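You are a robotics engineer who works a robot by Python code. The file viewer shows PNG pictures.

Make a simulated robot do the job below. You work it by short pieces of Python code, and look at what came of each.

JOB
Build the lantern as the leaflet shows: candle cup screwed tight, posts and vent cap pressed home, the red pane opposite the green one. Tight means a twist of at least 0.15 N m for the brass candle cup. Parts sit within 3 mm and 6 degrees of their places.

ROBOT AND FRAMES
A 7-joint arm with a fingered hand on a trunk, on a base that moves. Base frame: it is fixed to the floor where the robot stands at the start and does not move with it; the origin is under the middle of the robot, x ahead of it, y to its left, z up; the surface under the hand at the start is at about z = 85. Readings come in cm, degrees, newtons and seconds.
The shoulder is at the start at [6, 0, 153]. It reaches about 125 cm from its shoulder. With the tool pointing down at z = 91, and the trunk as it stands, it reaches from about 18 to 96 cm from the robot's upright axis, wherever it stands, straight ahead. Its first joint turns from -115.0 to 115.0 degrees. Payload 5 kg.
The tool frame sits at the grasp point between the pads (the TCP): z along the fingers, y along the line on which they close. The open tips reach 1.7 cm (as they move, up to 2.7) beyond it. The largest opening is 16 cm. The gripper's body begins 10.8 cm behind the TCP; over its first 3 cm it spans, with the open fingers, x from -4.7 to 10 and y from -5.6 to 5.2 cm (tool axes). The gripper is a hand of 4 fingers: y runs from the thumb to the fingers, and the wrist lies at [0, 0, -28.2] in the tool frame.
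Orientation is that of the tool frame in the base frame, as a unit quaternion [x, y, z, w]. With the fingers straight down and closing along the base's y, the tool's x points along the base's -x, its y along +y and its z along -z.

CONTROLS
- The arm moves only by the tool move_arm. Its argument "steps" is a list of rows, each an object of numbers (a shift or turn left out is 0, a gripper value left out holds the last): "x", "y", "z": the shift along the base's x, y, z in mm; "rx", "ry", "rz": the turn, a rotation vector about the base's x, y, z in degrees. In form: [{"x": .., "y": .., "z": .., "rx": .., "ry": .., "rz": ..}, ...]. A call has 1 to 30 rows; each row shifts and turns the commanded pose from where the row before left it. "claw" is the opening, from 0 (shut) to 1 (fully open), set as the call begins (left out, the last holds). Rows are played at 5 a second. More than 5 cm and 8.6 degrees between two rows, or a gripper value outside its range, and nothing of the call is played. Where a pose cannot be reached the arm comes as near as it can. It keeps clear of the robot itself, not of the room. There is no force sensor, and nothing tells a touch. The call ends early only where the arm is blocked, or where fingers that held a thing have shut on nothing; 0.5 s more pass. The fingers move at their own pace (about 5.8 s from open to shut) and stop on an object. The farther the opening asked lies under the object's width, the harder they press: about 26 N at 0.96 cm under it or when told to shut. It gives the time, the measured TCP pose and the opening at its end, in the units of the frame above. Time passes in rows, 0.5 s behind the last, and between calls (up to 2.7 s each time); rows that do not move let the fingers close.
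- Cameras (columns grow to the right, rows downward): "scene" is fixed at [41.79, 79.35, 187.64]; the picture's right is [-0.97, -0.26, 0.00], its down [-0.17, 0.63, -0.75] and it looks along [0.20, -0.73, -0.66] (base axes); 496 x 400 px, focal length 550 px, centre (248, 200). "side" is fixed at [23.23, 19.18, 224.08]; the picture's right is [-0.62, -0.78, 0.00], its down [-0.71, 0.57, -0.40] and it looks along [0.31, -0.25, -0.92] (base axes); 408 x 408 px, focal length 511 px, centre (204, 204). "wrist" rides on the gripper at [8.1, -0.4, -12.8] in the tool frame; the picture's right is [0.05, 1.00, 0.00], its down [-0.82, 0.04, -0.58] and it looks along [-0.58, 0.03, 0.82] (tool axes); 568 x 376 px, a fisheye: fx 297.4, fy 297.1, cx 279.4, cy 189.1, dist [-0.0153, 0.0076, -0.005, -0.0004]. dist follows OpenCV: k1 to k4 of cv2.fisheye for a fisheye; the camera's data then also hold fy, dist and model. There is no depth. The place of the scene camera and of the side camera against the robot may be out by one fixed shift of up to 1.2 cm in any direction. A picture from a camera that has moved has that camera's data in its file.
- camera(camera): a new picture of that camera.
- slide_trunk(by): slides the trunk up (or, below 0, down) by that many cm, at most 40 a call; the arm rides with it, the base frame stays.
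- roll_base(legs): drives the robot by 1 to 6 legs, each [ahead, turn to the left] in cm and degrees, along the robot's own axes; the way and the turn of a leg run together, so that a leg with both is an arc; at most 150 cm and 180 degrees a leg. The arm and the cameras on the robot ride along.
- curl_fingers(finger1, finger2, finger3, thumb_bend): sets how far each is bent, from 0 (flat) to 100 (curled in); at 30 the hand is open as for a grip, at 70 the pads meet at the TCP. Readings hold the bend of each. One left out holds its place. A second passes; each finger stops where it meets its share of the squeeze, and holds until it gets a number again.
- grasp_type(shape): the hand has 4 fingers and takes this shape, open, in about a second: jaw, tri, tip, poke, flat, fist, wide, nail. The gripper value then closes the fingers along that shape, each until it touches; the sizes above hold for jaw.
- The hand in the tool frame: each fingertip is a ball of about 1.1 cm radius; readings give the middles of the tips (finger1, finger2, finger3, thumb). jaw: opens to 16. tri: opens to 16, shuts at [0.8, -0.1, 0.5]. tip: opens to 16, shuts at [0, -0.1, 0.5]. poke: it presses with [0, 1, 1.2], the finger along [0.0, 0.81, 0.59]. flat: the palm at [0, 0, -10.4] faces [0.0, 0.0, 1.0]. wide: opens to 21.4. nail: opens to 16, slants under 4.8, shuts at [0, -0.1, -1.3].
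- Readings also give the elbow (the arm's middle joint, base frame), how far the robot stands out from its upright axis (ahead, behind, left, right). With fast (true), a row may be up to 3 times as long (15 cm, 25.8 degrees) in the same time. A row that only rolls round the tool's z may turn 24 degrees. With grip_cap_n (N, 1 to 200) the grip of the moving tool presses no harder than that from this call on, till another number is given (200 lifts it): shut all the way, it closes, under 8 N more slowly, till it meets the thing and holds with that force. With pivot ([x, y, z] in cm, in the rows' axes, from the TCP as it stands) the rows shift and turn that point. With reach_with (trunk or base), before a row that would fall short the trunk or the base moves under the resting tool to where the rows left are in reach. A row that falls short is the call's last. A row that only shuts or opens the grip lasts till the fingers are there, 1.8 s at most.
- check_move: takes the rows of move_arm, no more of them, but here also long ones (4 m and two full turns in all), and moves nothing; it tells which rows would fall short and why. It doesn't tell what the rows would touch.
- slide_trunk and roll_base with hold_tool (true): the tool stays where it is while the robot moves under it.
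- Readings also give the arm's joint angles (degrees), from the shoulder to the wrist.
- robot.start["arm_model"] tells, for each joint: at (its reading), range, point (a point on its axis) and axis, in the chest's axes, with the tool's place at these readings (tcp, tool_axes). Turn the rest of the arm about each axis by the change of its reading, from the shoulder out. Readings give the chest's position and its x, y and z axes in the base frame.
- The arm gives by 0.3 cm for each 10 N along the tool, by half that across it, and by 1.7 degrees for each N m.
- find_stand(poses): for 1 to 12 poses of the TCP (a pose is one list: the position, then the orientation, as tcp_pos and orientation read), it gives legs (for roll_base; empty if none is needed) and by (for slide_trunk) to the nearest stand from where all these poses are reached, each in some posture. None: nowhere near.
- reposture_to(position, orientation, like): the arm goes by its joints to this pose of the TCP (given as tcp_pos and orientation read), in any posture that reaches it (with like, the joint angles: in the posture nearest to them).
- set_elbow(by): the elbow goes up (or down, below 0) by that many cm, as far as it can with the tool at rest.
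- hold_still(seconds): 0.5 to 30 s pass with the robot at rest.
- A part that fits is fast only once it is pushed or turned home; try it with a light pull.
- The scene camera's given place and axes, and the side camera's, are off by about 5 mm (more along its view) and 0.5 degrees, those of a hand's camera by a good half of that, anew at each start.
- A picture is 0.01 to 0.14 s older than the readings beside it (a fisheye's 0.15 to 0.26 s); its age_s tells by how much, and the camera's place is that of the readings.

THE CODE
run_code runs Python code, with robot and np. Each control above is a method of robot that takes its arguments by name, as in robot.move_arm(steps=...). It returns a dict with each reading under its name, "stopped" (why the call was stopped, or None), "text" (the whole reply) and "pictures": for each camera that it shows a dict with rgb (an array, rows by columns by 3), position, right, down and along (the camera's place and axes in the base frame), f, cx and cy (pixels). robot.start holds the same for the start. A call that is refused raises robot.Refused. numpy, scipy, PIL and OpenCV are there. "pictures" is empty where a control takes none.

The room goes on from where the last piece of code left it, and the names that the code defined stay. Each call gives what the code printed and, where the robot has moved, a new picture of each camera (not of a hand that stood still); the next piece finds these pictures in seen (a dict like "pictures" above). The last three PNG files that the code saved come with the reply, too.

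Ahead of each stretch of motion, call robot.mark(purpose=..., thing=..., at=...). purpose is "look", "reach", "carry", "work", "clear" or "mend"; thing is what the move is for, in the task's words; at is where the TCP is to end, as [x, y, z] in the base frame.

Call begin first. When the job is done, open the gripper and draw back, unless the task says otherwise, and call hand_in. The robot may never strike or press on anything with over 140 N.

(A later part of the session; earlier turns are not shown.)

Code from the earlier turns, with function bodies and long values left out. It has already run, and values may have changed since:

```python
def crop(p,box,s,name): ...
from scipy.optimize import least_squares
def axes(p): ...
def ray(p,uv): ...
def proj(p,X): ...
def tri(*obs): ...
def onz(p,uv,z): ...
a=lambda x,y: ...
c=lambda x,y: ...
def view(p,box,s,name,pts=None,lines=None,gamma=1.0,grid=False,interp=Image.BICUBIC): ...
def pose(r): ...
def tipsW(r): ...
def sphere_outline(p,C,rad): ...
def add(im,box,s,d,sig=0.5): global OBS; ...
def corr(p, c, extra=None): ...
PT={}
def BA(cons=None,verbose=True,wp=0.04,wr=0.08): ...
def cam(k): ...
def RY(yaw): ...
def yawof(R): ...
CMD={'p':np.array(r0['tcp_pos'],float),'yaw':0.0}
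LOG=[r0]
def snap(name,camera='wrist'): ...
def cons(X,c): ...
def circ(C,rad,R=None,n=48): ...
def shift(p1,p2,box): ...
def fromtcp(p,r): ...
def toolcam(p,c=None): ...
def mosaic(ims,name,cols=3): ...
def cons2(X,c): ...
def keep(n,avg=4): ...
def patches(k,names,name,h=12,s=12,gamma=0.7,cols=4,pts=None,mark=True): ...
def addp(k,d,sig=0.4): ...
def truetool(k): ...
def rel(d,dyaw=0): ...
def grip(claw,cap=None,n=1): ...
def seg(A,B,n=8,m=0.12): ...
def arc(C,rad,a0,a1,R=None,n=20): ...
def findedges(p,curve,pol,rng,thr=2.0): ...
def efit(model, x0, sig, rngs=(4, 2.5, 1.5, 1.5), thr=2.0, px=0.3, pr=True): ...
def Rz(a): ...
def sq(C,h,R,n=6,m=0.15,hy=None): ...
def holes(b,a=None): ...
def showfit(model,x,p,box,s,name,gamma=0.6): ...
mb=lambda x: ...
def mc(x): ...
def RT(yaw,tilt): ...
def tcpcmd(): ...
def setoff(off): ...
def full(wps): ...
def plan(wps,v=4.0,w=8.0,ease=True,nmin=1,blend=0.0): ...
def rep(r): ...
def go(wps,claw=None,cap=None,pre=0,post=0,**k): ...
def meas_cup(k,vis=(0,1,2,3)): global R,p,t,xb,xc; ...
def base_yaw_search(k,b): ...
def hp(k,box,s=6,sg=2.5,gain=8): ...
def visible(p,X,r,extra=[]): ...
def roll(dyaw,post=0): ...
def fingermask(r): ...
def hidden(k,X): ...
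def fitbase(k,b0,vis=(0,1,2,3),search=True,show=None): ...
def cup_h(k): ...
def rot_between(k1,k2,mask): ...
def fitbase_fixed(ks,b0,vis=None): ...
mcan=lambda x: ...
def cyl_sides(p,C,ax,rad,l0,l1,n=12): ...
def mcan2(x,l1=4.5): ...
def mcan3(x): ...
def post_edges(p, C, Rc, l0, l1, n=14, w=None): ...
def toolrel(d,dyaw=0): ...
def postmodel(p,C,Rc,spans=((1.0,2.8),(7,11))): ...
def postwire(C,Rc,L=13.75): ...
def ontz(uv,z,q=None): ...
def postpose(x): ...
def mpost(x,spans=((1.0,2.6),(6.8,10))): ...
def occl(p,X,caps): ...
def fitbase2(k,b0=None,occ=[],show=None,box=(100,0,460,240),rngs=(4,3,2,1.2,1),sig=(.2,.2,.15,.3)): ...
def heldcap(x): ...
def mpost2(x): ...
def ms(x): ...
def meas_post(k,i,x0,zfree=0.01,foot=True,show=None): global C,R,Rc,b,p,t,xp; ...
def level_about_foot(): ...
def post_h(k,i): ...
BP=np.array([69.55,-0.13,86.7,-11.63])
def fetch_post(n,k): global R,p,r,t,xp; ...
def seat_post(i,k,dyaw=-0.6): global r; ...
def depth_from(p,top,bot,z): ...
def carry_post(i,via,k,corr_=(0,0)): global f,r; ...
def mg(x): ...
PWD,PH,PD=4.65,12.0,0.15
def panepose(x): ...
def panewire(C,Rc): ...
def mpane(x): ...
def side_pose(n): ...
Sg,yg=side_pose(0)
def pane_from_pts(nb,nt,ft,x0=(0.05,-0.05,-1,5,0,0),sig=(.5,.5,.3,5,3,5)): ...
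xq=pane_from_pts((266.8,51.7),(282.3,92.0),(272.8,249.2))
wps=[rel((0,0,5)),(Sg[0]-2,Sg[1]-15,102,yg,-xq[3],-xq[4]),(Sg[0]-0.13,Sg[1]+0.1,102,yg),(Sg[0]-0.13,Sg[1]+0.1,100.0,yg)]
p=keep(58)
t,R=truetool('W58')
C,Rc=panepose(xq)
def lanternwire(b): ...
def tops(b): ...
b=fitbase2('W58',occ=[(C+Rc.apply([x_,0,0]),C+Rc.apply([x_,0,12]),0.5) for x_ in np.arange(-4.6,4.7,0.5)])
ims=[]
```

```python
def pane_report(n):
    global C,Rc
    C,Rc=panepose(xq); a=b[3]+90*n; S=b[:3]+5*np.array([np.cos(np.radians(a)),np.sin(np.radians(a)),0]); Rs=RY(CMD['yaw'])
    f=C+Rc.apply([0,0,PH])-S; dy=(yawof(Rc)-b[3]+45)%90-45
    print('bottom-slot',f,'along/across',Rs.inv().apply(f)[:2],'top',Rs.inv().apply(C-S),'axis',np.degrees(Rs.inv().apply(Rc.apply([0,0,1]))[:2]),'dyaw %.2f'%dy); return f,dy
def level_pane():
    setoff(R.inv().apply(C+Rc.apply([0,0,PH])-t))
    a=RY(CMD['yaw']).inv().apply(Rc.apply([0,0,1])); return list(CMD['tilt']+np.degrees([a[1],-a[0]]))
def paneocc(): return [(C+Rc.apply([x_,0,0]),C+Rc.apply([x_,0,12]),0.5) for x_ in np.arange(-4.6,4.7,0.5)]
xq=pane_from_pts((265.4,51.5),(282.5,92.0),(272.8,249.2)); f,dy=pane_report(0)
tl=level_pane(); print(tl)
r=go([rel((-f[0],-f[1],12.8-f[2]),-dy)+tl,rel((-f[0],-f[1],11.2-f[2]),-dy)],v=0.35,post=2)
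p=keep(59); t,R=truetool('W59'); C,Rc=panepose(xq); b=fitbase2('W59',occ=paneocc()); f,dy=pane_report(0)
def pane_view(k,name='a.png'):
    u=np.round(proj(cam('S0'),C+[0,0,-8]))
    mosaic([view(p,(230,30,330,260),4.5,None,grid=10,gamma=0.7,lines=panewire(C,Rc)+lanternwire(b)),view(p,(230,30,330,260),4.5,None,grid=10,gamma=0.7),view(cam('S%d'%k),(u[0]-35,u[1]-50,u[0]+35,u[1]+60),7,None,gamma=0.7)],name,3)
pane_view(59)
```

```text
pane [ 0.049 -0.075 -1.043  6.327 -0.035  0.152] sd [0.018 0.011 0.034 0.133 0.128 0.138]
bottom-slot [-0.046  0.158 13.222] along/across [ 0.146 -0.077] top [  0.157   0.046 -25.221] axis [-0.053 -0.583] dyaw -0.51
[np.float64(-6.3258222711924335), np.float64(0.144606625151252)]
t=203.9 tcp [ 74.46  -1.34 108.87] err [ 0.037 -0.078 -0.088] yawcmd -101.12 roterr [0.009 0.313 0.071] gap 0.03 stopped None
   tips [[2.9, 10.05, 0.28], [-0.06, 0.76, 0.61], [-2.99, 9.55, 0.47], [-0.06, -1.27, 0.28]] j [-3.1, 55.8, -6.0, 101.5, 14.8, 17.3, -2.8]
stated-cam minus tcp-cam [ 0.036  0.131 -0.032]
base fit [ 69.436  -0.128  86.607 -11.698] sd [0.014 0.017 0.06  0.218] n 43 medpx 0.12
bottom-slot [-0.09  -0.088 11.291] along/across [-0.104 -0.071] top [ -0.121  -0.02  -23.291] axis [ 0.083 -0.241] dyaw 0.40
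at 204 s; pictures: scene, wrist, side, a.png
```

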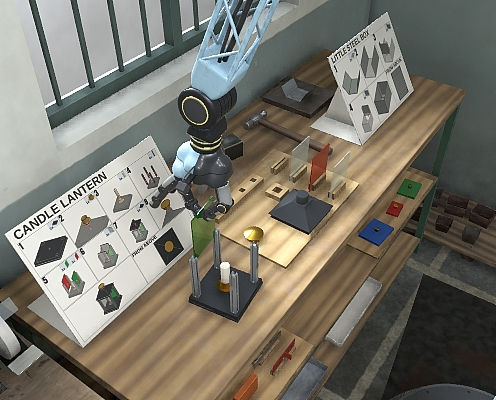

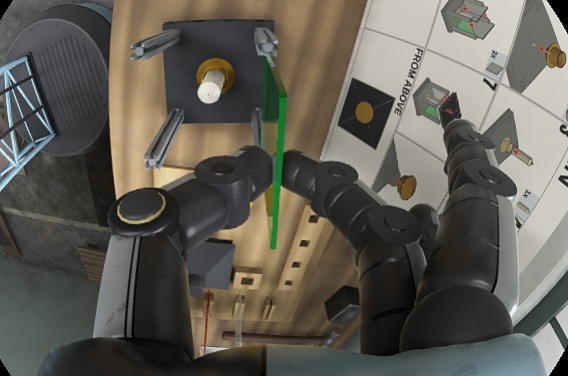

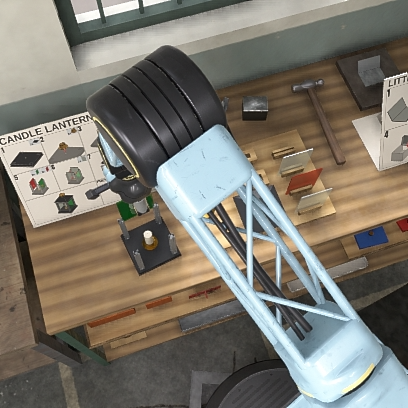

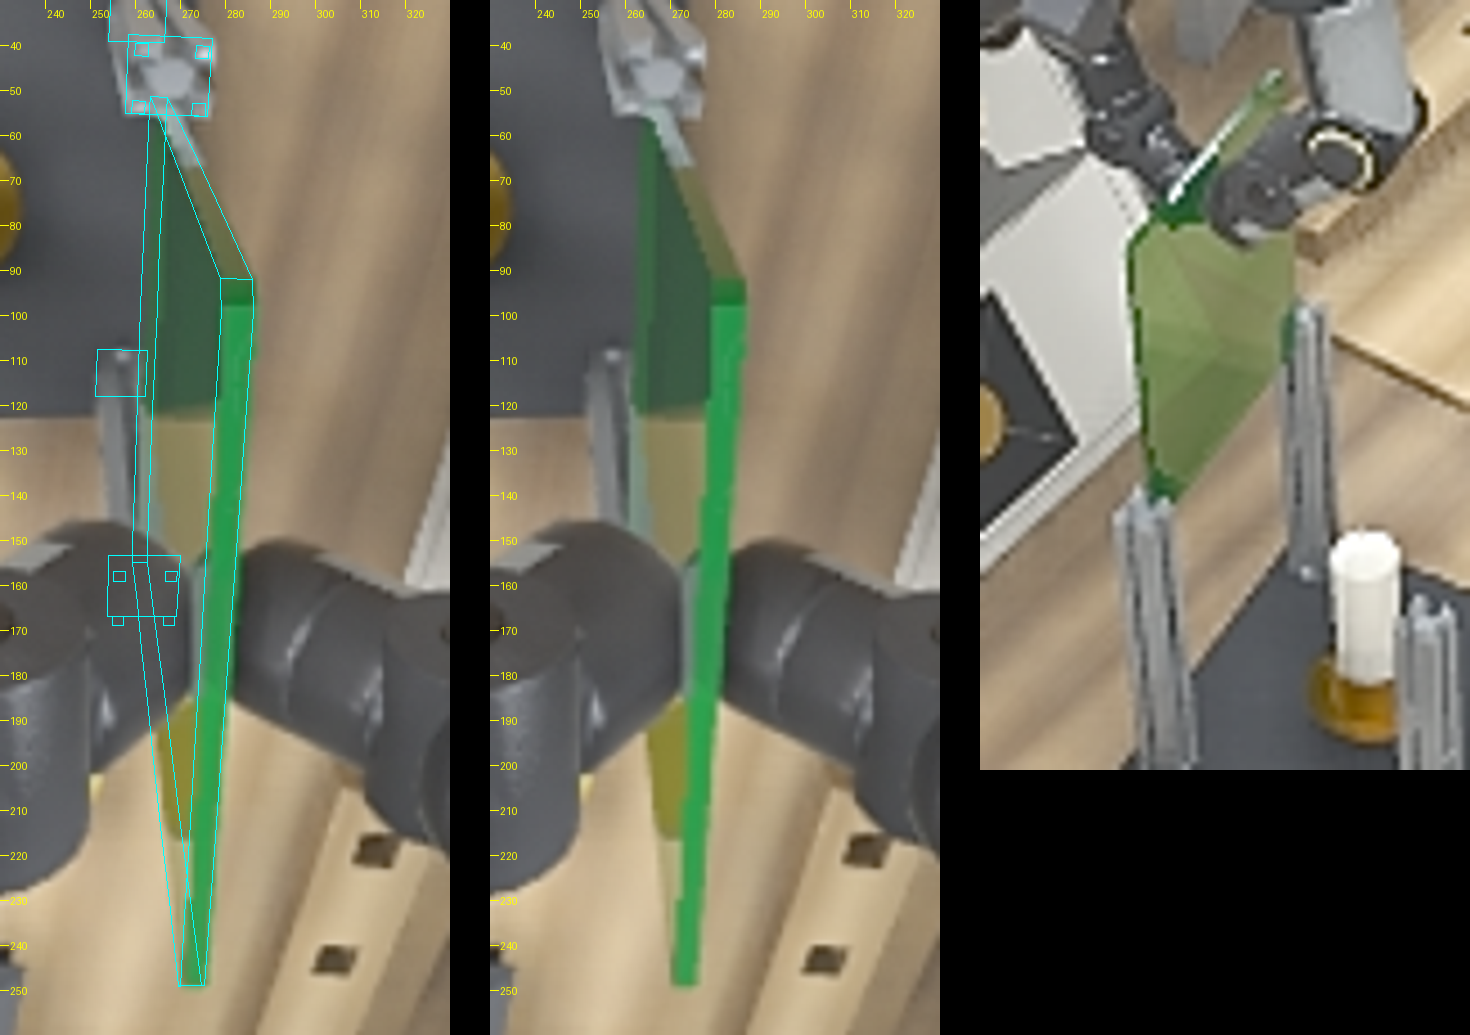

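```python
r=go([rel((0.04,0.08,-1),-0.3),rel((0.04,0.08,-9.3),-0.3)],v=1.2,post=2)
p=keep(60); t,R=truetool('W60'); C,Rc=panepose(xq); b=fitbase2('W60',occ=paneocc()); f,dy=pane_report(0); pane_view(60)
```

```text
t=206.7 tcp [74.46 -1.2  99.45] err [-0.002 -0.017 -0.208] yawcmd -101.42 roterr [ 0.025  0.145 -0.2  ] gap 0.03 stopped None
   tips [[2.9, 10.05, 0.28], [-0.06, 0.76, 0.61], [-2.99, 9.55, 0.47], [-0.06, -1.27, 0.28]] j [-2.1, 65.5, -4.4, 96.5, 15.1, 12.5, -2.6]
stated-cam minus tcp-cam [0.241 0.031 0.137]
base fit [ 69.382  -0.092  86.6   -11.684] sd [0.011 0.011 0.03  0.124] n 49 medpx 0.11
bottom-slot [-0.043 -0.031  1.895] along/across [-0.039 -0.036] top [ -0.036   0.001 -13.895] axis [-0.014 -0.174] dyaw -0.11
at 207 s; pictures: scene, wrist, side, a.png
```

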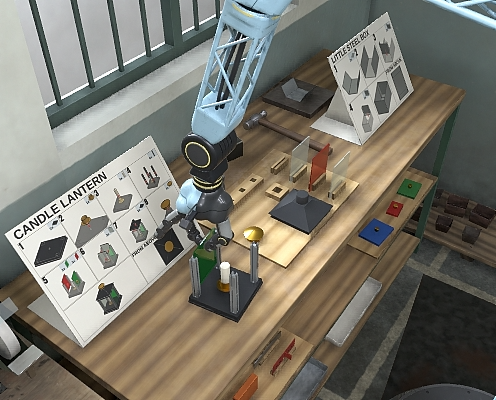

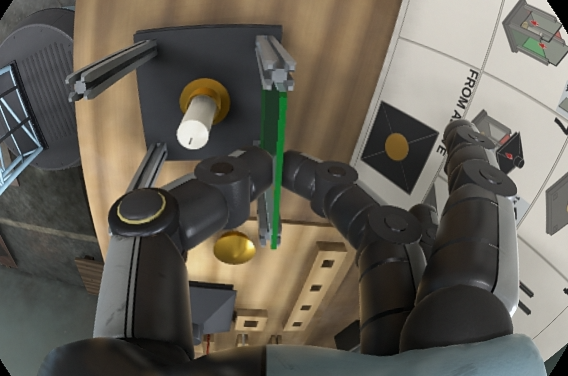

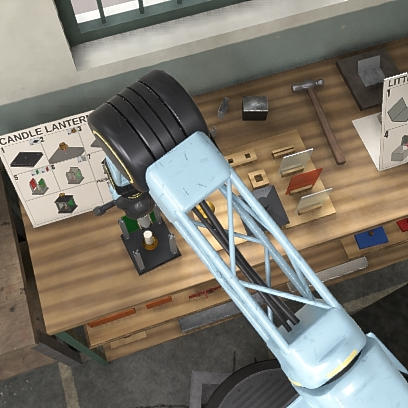

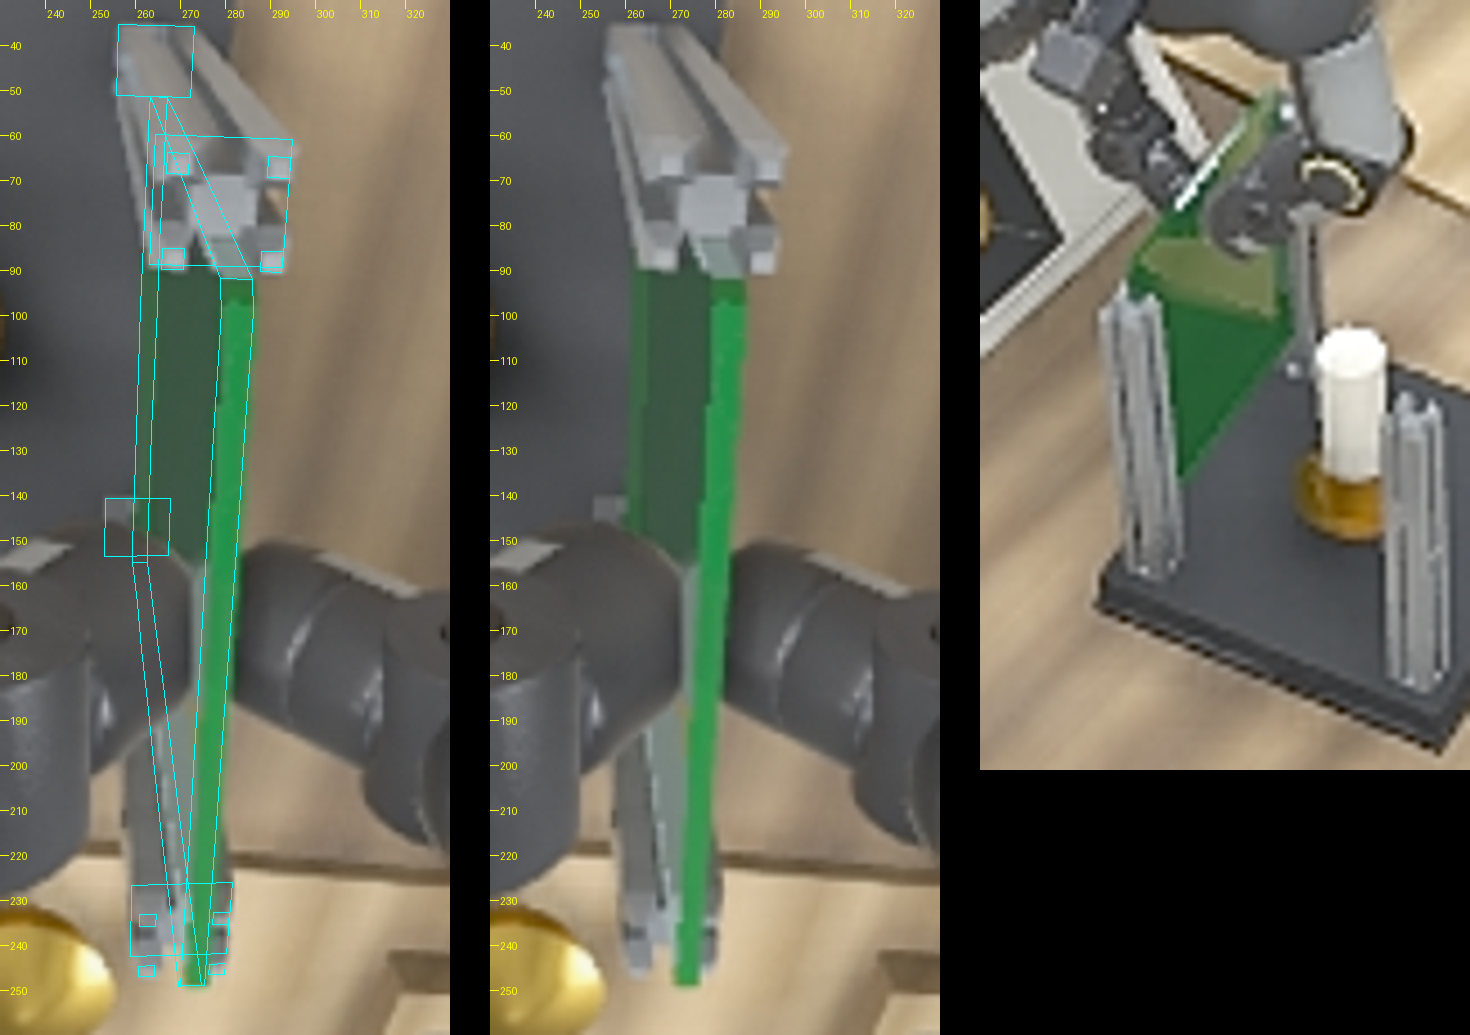

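```python
r=go(rel((0.02,0.02,-2.05)),v=0.6)
robot.mark(purpose='clear',thing='green pane',at=list(tcpcmd()+[0,0,6]))
r=grip(0.15)
p=keep(61); t,R=truetool('W61'); C,Rc=panepose(xq); b=fitbase2('W61',occ=paneocc()); f,dy=pane_report(0)
def seated(n,b):
    a=b[3]+90*n; return b[:3]+5*np.array([np.cos(np.radians(a)),np.sin(np.radians(a)),0])+[0,0,PH],RY(a-90)
C,Rc=seated(0,b); pane_view(61)
PANE={n:(PT[n+'1']+PT[n+'2'])/2 for n in 'gcrd'}
NRM=np.array([np.cos(np.radians(-20.1)),np.sin(np.radians(-20.1)),0])
setoff([0,0,0]); G=PANE['r']+0.25*NRM+[-0.13,0.05,0]
wps=[rel((0,0,6.5)),(G[0],G[1],104.5,-290.2,-5.5,0),(G[0],G[1],100.2,-290.2)]
print(robot.check_move(steps=plan(wps,blend=2.5,v=4.5,w=8.4)[:30])['text'])
robot.mark(purpose='reach',thing='red pane',at=[G[0],G[1],96.9])
r=go(wps,blend=2.5,v=3.6,w=8.4,post=3)
p=keep(62); t,R=truetool('W62'); print(R.inv().apply(PANE['r']-t))
view(p,(220,30,350,240),6,'b.png',grid=10,gamma=0.8,pts=[PT[k] for k in ['c1','c2','r1','r2']])
```

```text
t=208.2 tcp [74.51 -1.26 97.6 ] err [ 0.028 -0.097 -0.008] yawcmd -101.42 roterr [ 0.113  0.218 -0.196] gap 0.03 stopped None
   tips [[2.9, 10.05, 0.28], [-0.06, 0.76, 0.61], [-2.99, 9.55, 0.47], [-0.06, -1.27, 0.28]] j [-1.9, 67.4, -4.2, 95.3, 15.1, 11.7, -2.5]
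t=209.8 tcp [74.57 -1.34 97.69] err [ 0.088 -0.177  0.082] yawcmd -101.42 roterr [ 0.105  0.219 -0.035] gap 2.41 stopped None
   tips [[2.99, 12.4, -1.48], [-0.02, 2.35, 0.6], [-2.97, 12.43, -1.38], [-0.01, -2.48, 0.34]] j [-1.8, 67.5, -4.1, 95.3, 15.1, 11.6, -2.6]
stated-cam minus tcp-cam [ 0.149  0.23  -0.045]
base fit [ 69.527  -0.173  86.843 -11.612] sd [0.01  0.01  0.03  0.134] n 44 medpx 0.08
bottom-slot [-0.075 -0.077 -0.109] along/across [-0.09  -0.058] top [ -0.105  -0.014 -11.891] axis [ 0.072 -0.211] dyaw -0.05
every row is in reach
fingertips at the last pose, as now bent (base frame): [[43.1, -43.3, 102.8], [53.4, -43.9, 99.8], [45.2, -37.7, 102.8], [57.9, -45.6, 99.6]]
t=216.3 tcp [ 55.52 -44.7  100.22] err [0.029 0.071 0.02 ] yawcmd -290.20 roterr [0.098 0.002 0.123] gap 2.46 stopped None
   tips [[2.99, 12.4, -1.48], [-0.02, 2.35, 0.6], [-3.03, 12.47, -1.49], [-0.01, -2.48, 0.34]] j [12.3, 78.3, -42.9, 89.9, 65.9, 46.7, 115.2]
stated-cam minus tcp-cam [-0.112 -0.012  0.019]
[ 0.082 -0.096  2.405]
at 216 s; pictures: scene, wrist, side, a.png, b.png
```

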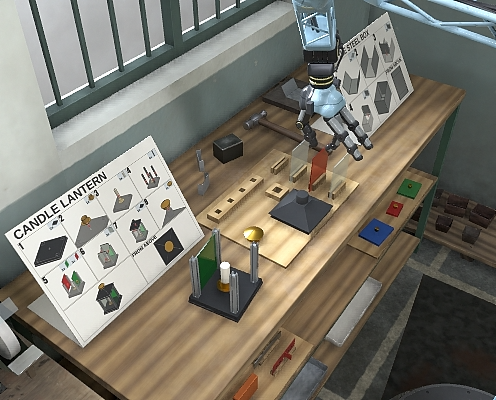

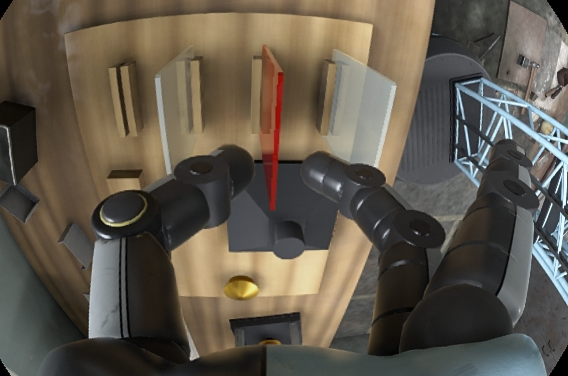

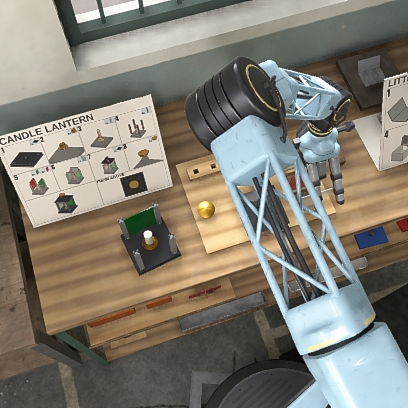

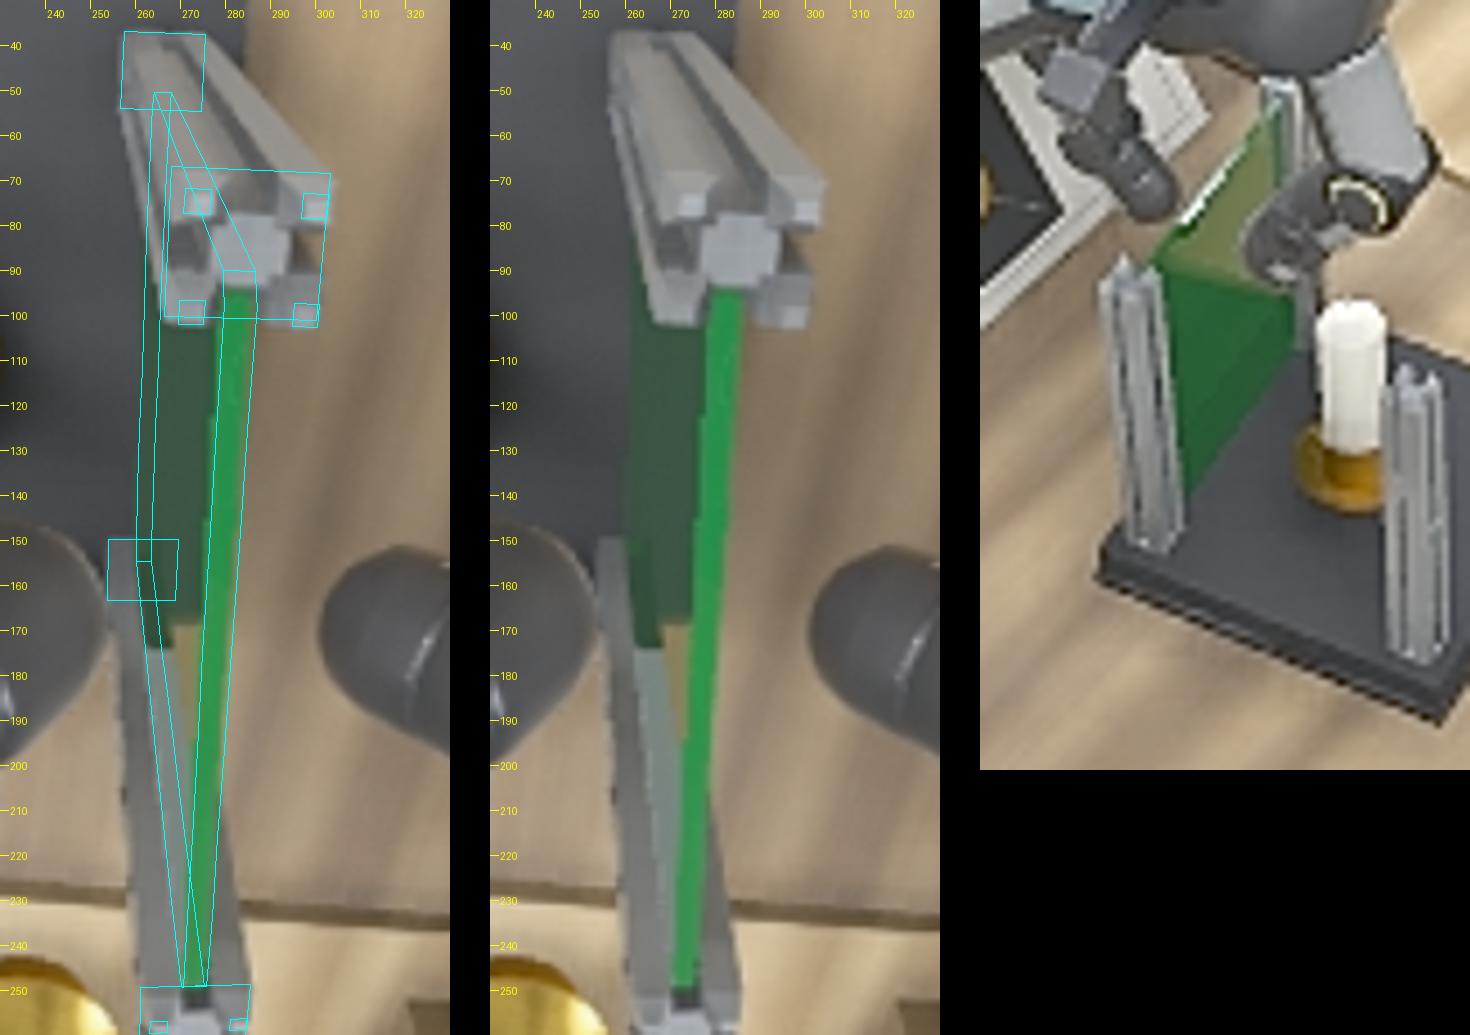

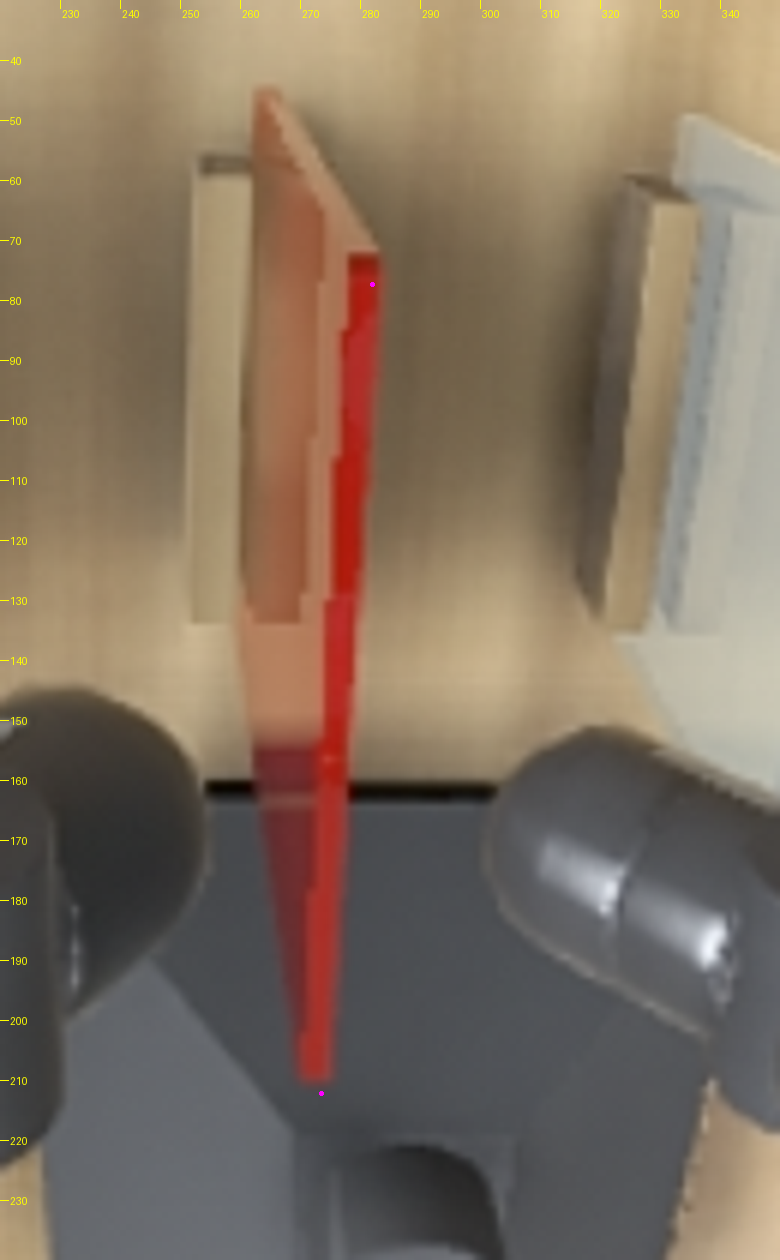

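```python
def grab_pane(xq0,k):
    global r,p,t,R,C,Rc
    C,Rc=panepose(xq0); B=C+Rc.apply([0,0,PH]); up=np.r_[0.7*B[:2]+0.3*C[:2],C[2]]
    dy=(yawof(Rc)-yawof(R)+90)%180-90
    d=up-(t+R.apply([0.02,-0.06,-1.0])); print('move',d,'dyaw',dy,'lean',np.degrees(RY(CMD['yaw']).inv().apply(Rc.apply([0,0,1]))[:2]))
    assert np.linalg.norm(d[:2])<0.8 and -3.8<d[2]<-2.8
    r=go([rel((d[0],d[1],-1),dy*0.7),rel(d,dy*0.7)],v=1.2,blend=1)
    r=grip(0,10); p=keep(k,2); t,R=truetool('W%d'%k)
def carry_pane(n,yaw,k,thing):
    global r,p,t,R,C,Rc,xq,b
    S,_=side_pose(n); S=S+[-0.1,0.03,0]; robot.mark(purpose='carry',thing=thing,at=[S[0],S[1],97.7])
    xq=np.array([0.04,-0.075,-1.04,6.3,0,0.1]); C,Rc=panepose(xq); setoff(R.inv().apply(C+Rc.apply([0,0,PH])-t))
    r=go([rel((0,0,13.5)),(S[0],S[1],102.3,yaw,-6.3,0),(S[0],S[1],100.0,yaw)],blend=2.0,v=2.8,pre=1,post=3)
    p=keep(k); t,R=truetool('W%d'%k); C,Rc=panepose(xq); b=fitbase2('W%d'%k,occ=paneocc())
    pane_zoom(k)
def pane_zoom(k):
    ims=[view(p,(250,35,295,105),10,None,grid=5,gamma=0.8),view(p,(250,190,295,260),10,None,grid=5,gamma=0.8),view(p,(235,30,310,260),3,None,gamma=0.7,lines=panewire(C,Rc)+lanternwire(b))]
    mosaic(ims,'a.png',3)
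xq=pane_from_pts((264.4,44.5),(280.7,72.2),(272.3,210.3),x0=(0,0,2.3,6.5,0,0))
grab_pane(xq,63)
carry_pane(2,-281.6,64,'red pane')
```

```text
pane [ 0.156 -0.17   2.39   7.215  0.121  0.346] sd [0.021 0.013 0.047 0.155 0.155 0.164]
move [-0.006 -0.143 -3.386] dyaw -0.3491622294613137 lean [ 0.033 -1.751]
t=217.8 tcp [ 55.51 -44.84  96.81] err [ 0.025  0.075 -0.004] yawcmd -290.44 roterr [0.176 0.07  0.046] gap 2.46 stopped None
   tips [[2.99, 12.4, -1.48], [-0.02, 2.35, 0.6], [-3.03, 12.47, -1.49], [-0.01, -2.48, 0.34]] j [13.5, 81.2, -41.4, 87.4, 66.7, 45.5, 115.9]
t=219.7 tcp [ 55.5  -44.88  96.77] err [ 0.015  0.035 -0.044] yawcmd -290.44 roterr [0.176 0.07  0.046] gap 0.04 stopped None
   tips [[3.0, 11.42, -0.62], [0.02, 0.69, 0.53], [-2.93, 11.38, -0.6], [0.05, -1.29, 0.36]] j [13.5, 81.2, -41.4, 87.3, 66.7, 45.5, 115.9]
stated-cam minus tcp-cam [-0.121 -0.072  0.139]
t=225.6 tcp [ 64.55   1.16 111.01] err [0.174 0.175 0.035] yawcmd -281.60 roterr [-0.169 -0.253  0.145] gap 0.04 stopped None
   tips [[2.95, 9.49, 0.39], [0.02, 0.69, 0.53], [-2.94, 9.47, 0.51], [0.05, -1.29, 0.36]] j [-32.0, 62.3, -42.1, 108.7, 63.4, 44.4, 141.3]
stated-cam minus tcp-cam [-0.079 -0.074 -0.165]
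base fit [ 69.604  -0.01   86.717 -11.656] sd [0.014 0.018 0.068 0.224] n 44 medpx 0.12
at 226 s; pictures: scene, wrist, side, a.png
```

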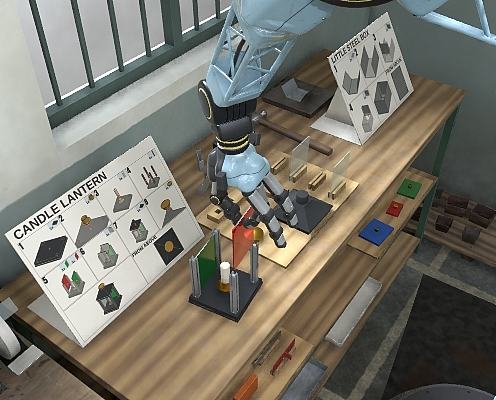

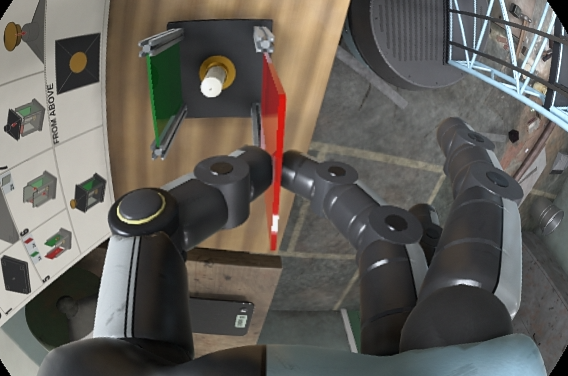

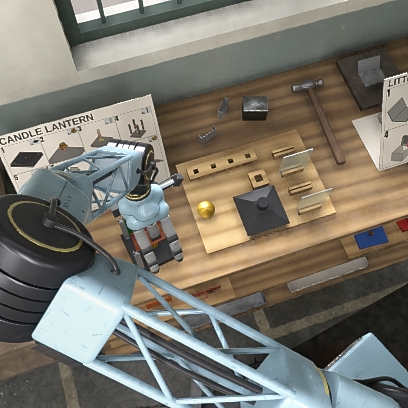

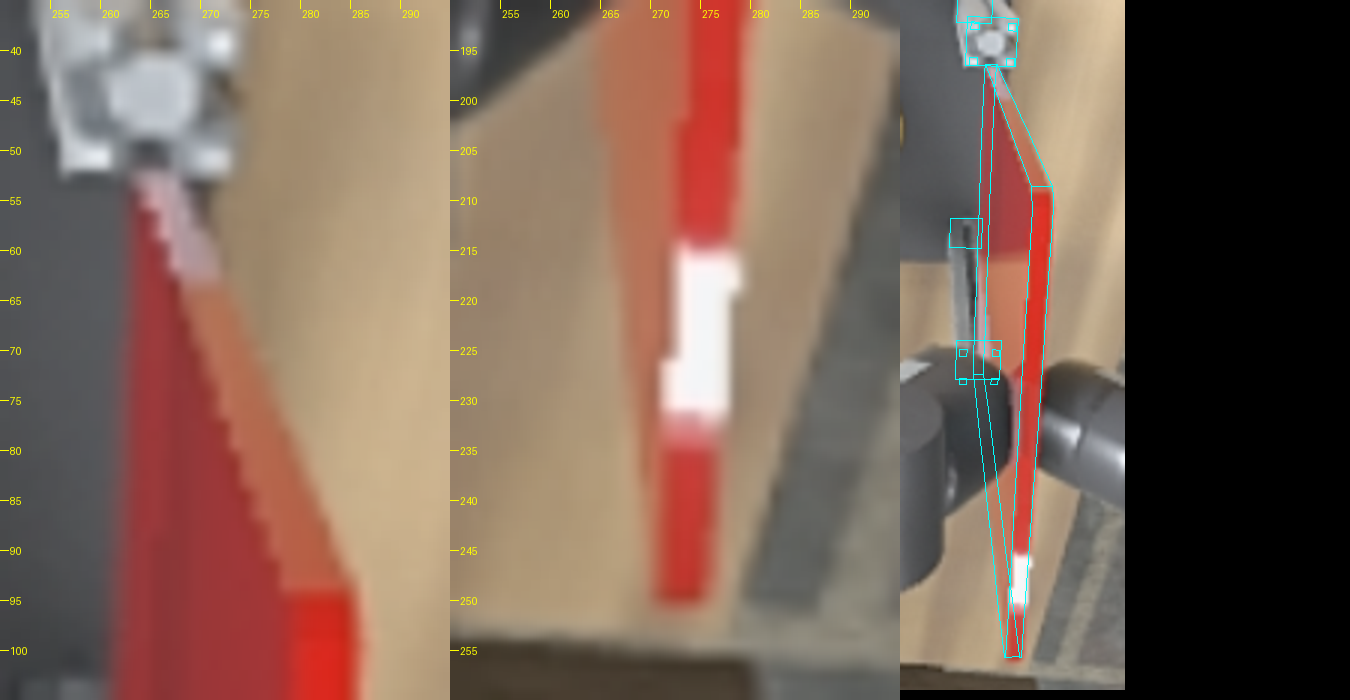

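```python
def enter_pane(n,k):
    global r,p,t,R,C,Rc,b,f,dy
    f,dy=pane_report(n); tl=level_pane(); print(tl)
    g=0.85
    r=go([rel((-g*f[0],-g*f[1],12.9-f[2]),-0.6*dy)+tl,rel((-g*f[0],-g*f[1],11.2-f[2]),-0.6*dy)],v=0.35,post=2)
    p=keep(k); t,R=truetool('W%d'%k); C,Rc=panepose(xq); b=fitbase2('W%d'%k,occ=paneocc()); f,dy=pane_report(n); pane_view(k)
xq=pane_from_pts((265.3,52.0),(281.9,93.8),(272.9,250.4))
enter_pane(2,65)
```

```text
pane [-0.014 -0.081 -1.092  6.236  0.119 -0.055] sd [0.018 0.011 0.034 0.132 0.128 0.138]
bottom-slot [ 0.09   0.093 13.376] along/across [-0.11 -0.07] top [ -0.15   -0.015 -25.376] axis [ 0.191 -0.26 ] dyaw 0.28
[np.float64(-6.559652039755418), np.float64(-0.1906820723775191)]
t=227.9 tcp [ 64.42   0.78 108.86] err [ 0.08  -0.081  0.061] yawcmd -281.77 roterr [ 0.003 -0.43   0.3  ] gap 0.0 stopped None
   tips [[3.03, 9.42, 0.52], [-0.04, 0.87, 0.58], [-2.94, 9.47, 0.51], [0.02, -1.25, 0.29]] j [-30.5, 64.0, -40.3, 107.9, 64.8, 43.3, 140.0]
stated-cam minus tcp-cam [-0.064 -0.012  0.005]
base fit [ 69.558  -0.12   86.72  -11.218] sd [0.013 0.018 0.058 0.298] n 44 medpx 0.12
bottom-slot [-0.026 -0.058 11.223] along/across [0.062 0.014] top [  0.102   0.023 -23.223] axis [-0.193 -0.044] dyaw -0.23
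at 228 s; pictures: scene, wrist, side, a.png
```

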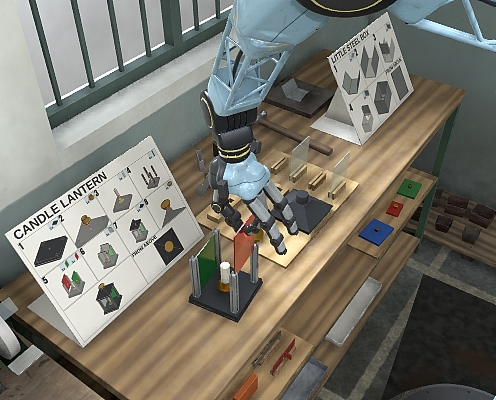

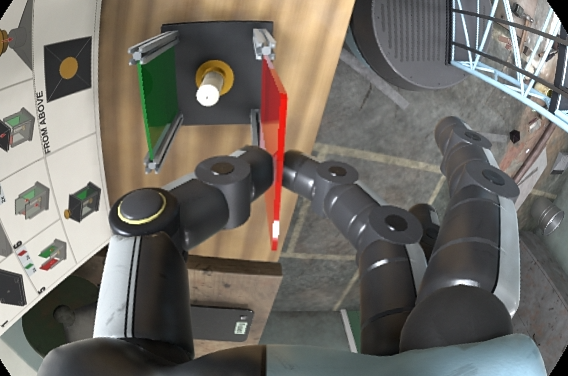

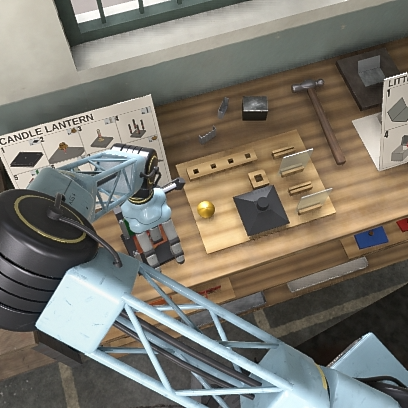

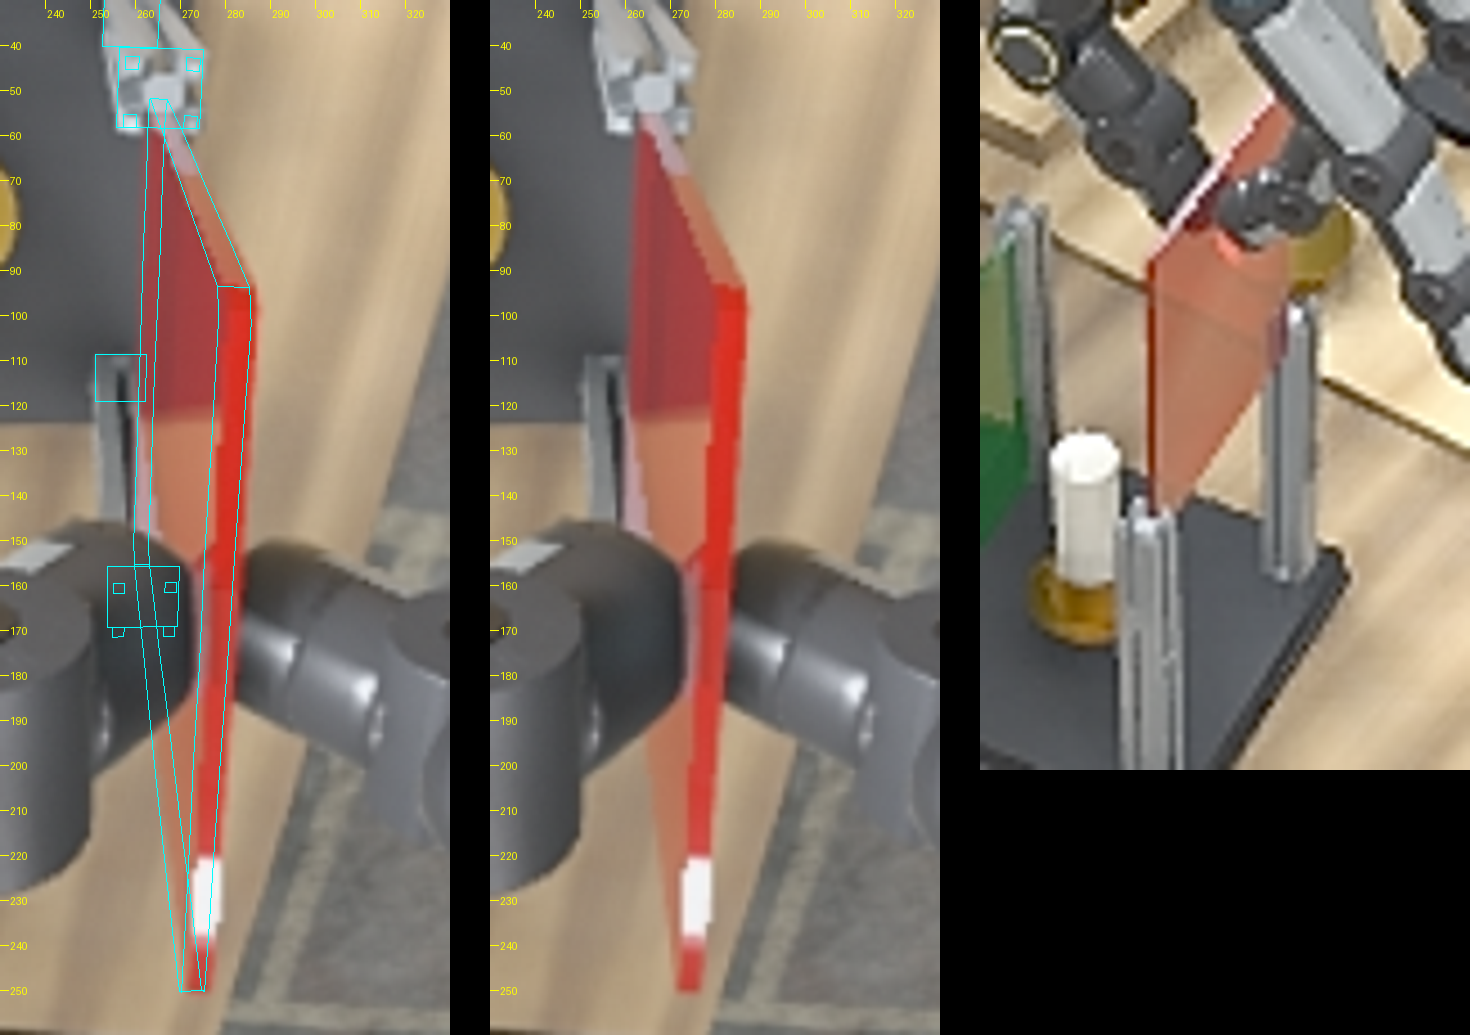

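```python
def finish_pane(n,k,thing):
    global r,p,t,R,C,Rc,b,f,dy
    d=-(C-seated(n,b)[0])
    r=go([rel((0.7*d[0],0.7*d[1],-1),-0.5*dy),rel((0.7*d[0],0.7*d[1],d[2]+1.0),-0.5*dy)],v=1.3)
    assert LOG[-1]['tcp_pos'][2]-tcpcmd()[2]<0.45
    r=go(rel((0,0,-1.12)),v=0.5)
    robot.mark(purpose='clear',thing=thing,at=list(tcpcmd()+[0,0,6]))
    r=grip(0.15)
    p=keep(k); t,R=truetool('W%d'%k); C,Rc=panepose(xq); b=fitbase2('W%d'%k,occ=paneocc()); f,dy=pane_report(n)
    C,Rc=seated(n,b); pane_view(k)
def to_pane(name,yaw,k,thing):
    global r,p,t,R
    setoff([0,0,0]); G=PANE[name]+0.25*NRM+[-0.13,0.0,0]
    wps=[rel((0,0,6.5)),(G[0],G[1],104.5,yaw,-5.5,0),(G[0],G[1],100.2,yaw)]
    robot.mark(purpose='reach',thing=thing,at=[G[0],G[1],96.9])
    r=go(wps,blend=2.5,v=3.6,w=8.4,post=3)
    p=keep(k); t,R=truetool('W%d'%k); print(R.inv().apply(PANE[name]-t))
    q=dict(p); a=np.asarray(p['rgb'],float); q['rgb']=np.repeat(((a[...,2]/(a[...,0]+1)-0.55)*500).clip(0,255)[...,None],3,2)
    mosaic([view(p,(250,35,300,225),6,None,grid=5,gamma=0.9),view(q,(250,35,300,225),6,None,grid=5)],'b.png',2)
finish_pane(2,66,'red pane')
to_pane('d',-290.3,67,'clear pane')
```

```text
t=230.3 tcp [64.39  0.98 98.58] err [0.019 0.053 0.004] yawcmd -281.65 roterr [-0.078 -0.34   0.029] gap 0.0 stopped None
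   tips [[3.03, 9.42, 0.52], [-0.04, 0.87, 0.58], [-2.94, 9.47, 0.51], [0.02, -1.25, 0.29]] j [-27.0, 73.1, -34.8, 102.3, 70.9, 38.9, 137.2]
t=231.5 tcp [64.47  0.89 97.61] err [ 0.099 -0.037  0.154] yawcmd -281.65 roterr [-0.158 -0.413  0.194] gap 0.0 stopped None
   tips [[3.03, 9.42, 0.52], [-0.04, 0.87, 0.58], [-2.94, 9.47, 0.51], [0.02, -1.25, 0.29]] j [-26.6, 73.8, -34.2, 101.8, 71.5, 38.3, 136.8]
t=233.2 tcp [64.45  0.97 97.41] err [ 0.079  0.043 -0.046] yawcmd -281.65 roterr [-0.078 -0.34   0.029] gap 2.47 stopped None
   tips [[3.04, 12.41, -1.42], [-0.04, 2.21, 0.59], [-3.01, 12.31, -1.41], [0.02, -2.54, 0.51]] j [-26.7, 74.0, -34.1, 101.7, 71.5, 38.2, 136.8]
stated-cam minus tcp-cam [-0.102 -0.01   0.073]
base fit [ 69.619  -0.144  86.707 -11.812] sd [0.014 0.018 0.071 0.263] n 25 medpx 0.03
bottom-slot [-0.077  0.085 -0.216] along/across [-0.068  0.093] top [ -0.049   0.095 -11.784] axis [-0.091 -0.011] dyaw 0.26
t=237.9 tcp [ 49.38 -42.52 100.21] err [0.005 0.094 0.01 ] yawcmd -290.30 roterr [-0.116  0.118  0.489] gap 2.41 stopped None
   tips [[3.04, 12.55, -1.48], [-0.04, 2.21, 0.59], [-3.07, 12.25, -1.25], [0.02, -2.54, 0.51]] j [11.8, 76.0, -42.2, 99.9, 71.7, 42.8, 105.2]
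stated-cam minus tcp-cam [-0.186  0.005  0.176]
[ 0.05  -0.114  2.408]
at 238 s; pictures: scene, wrist, side, a.png, b.png
```

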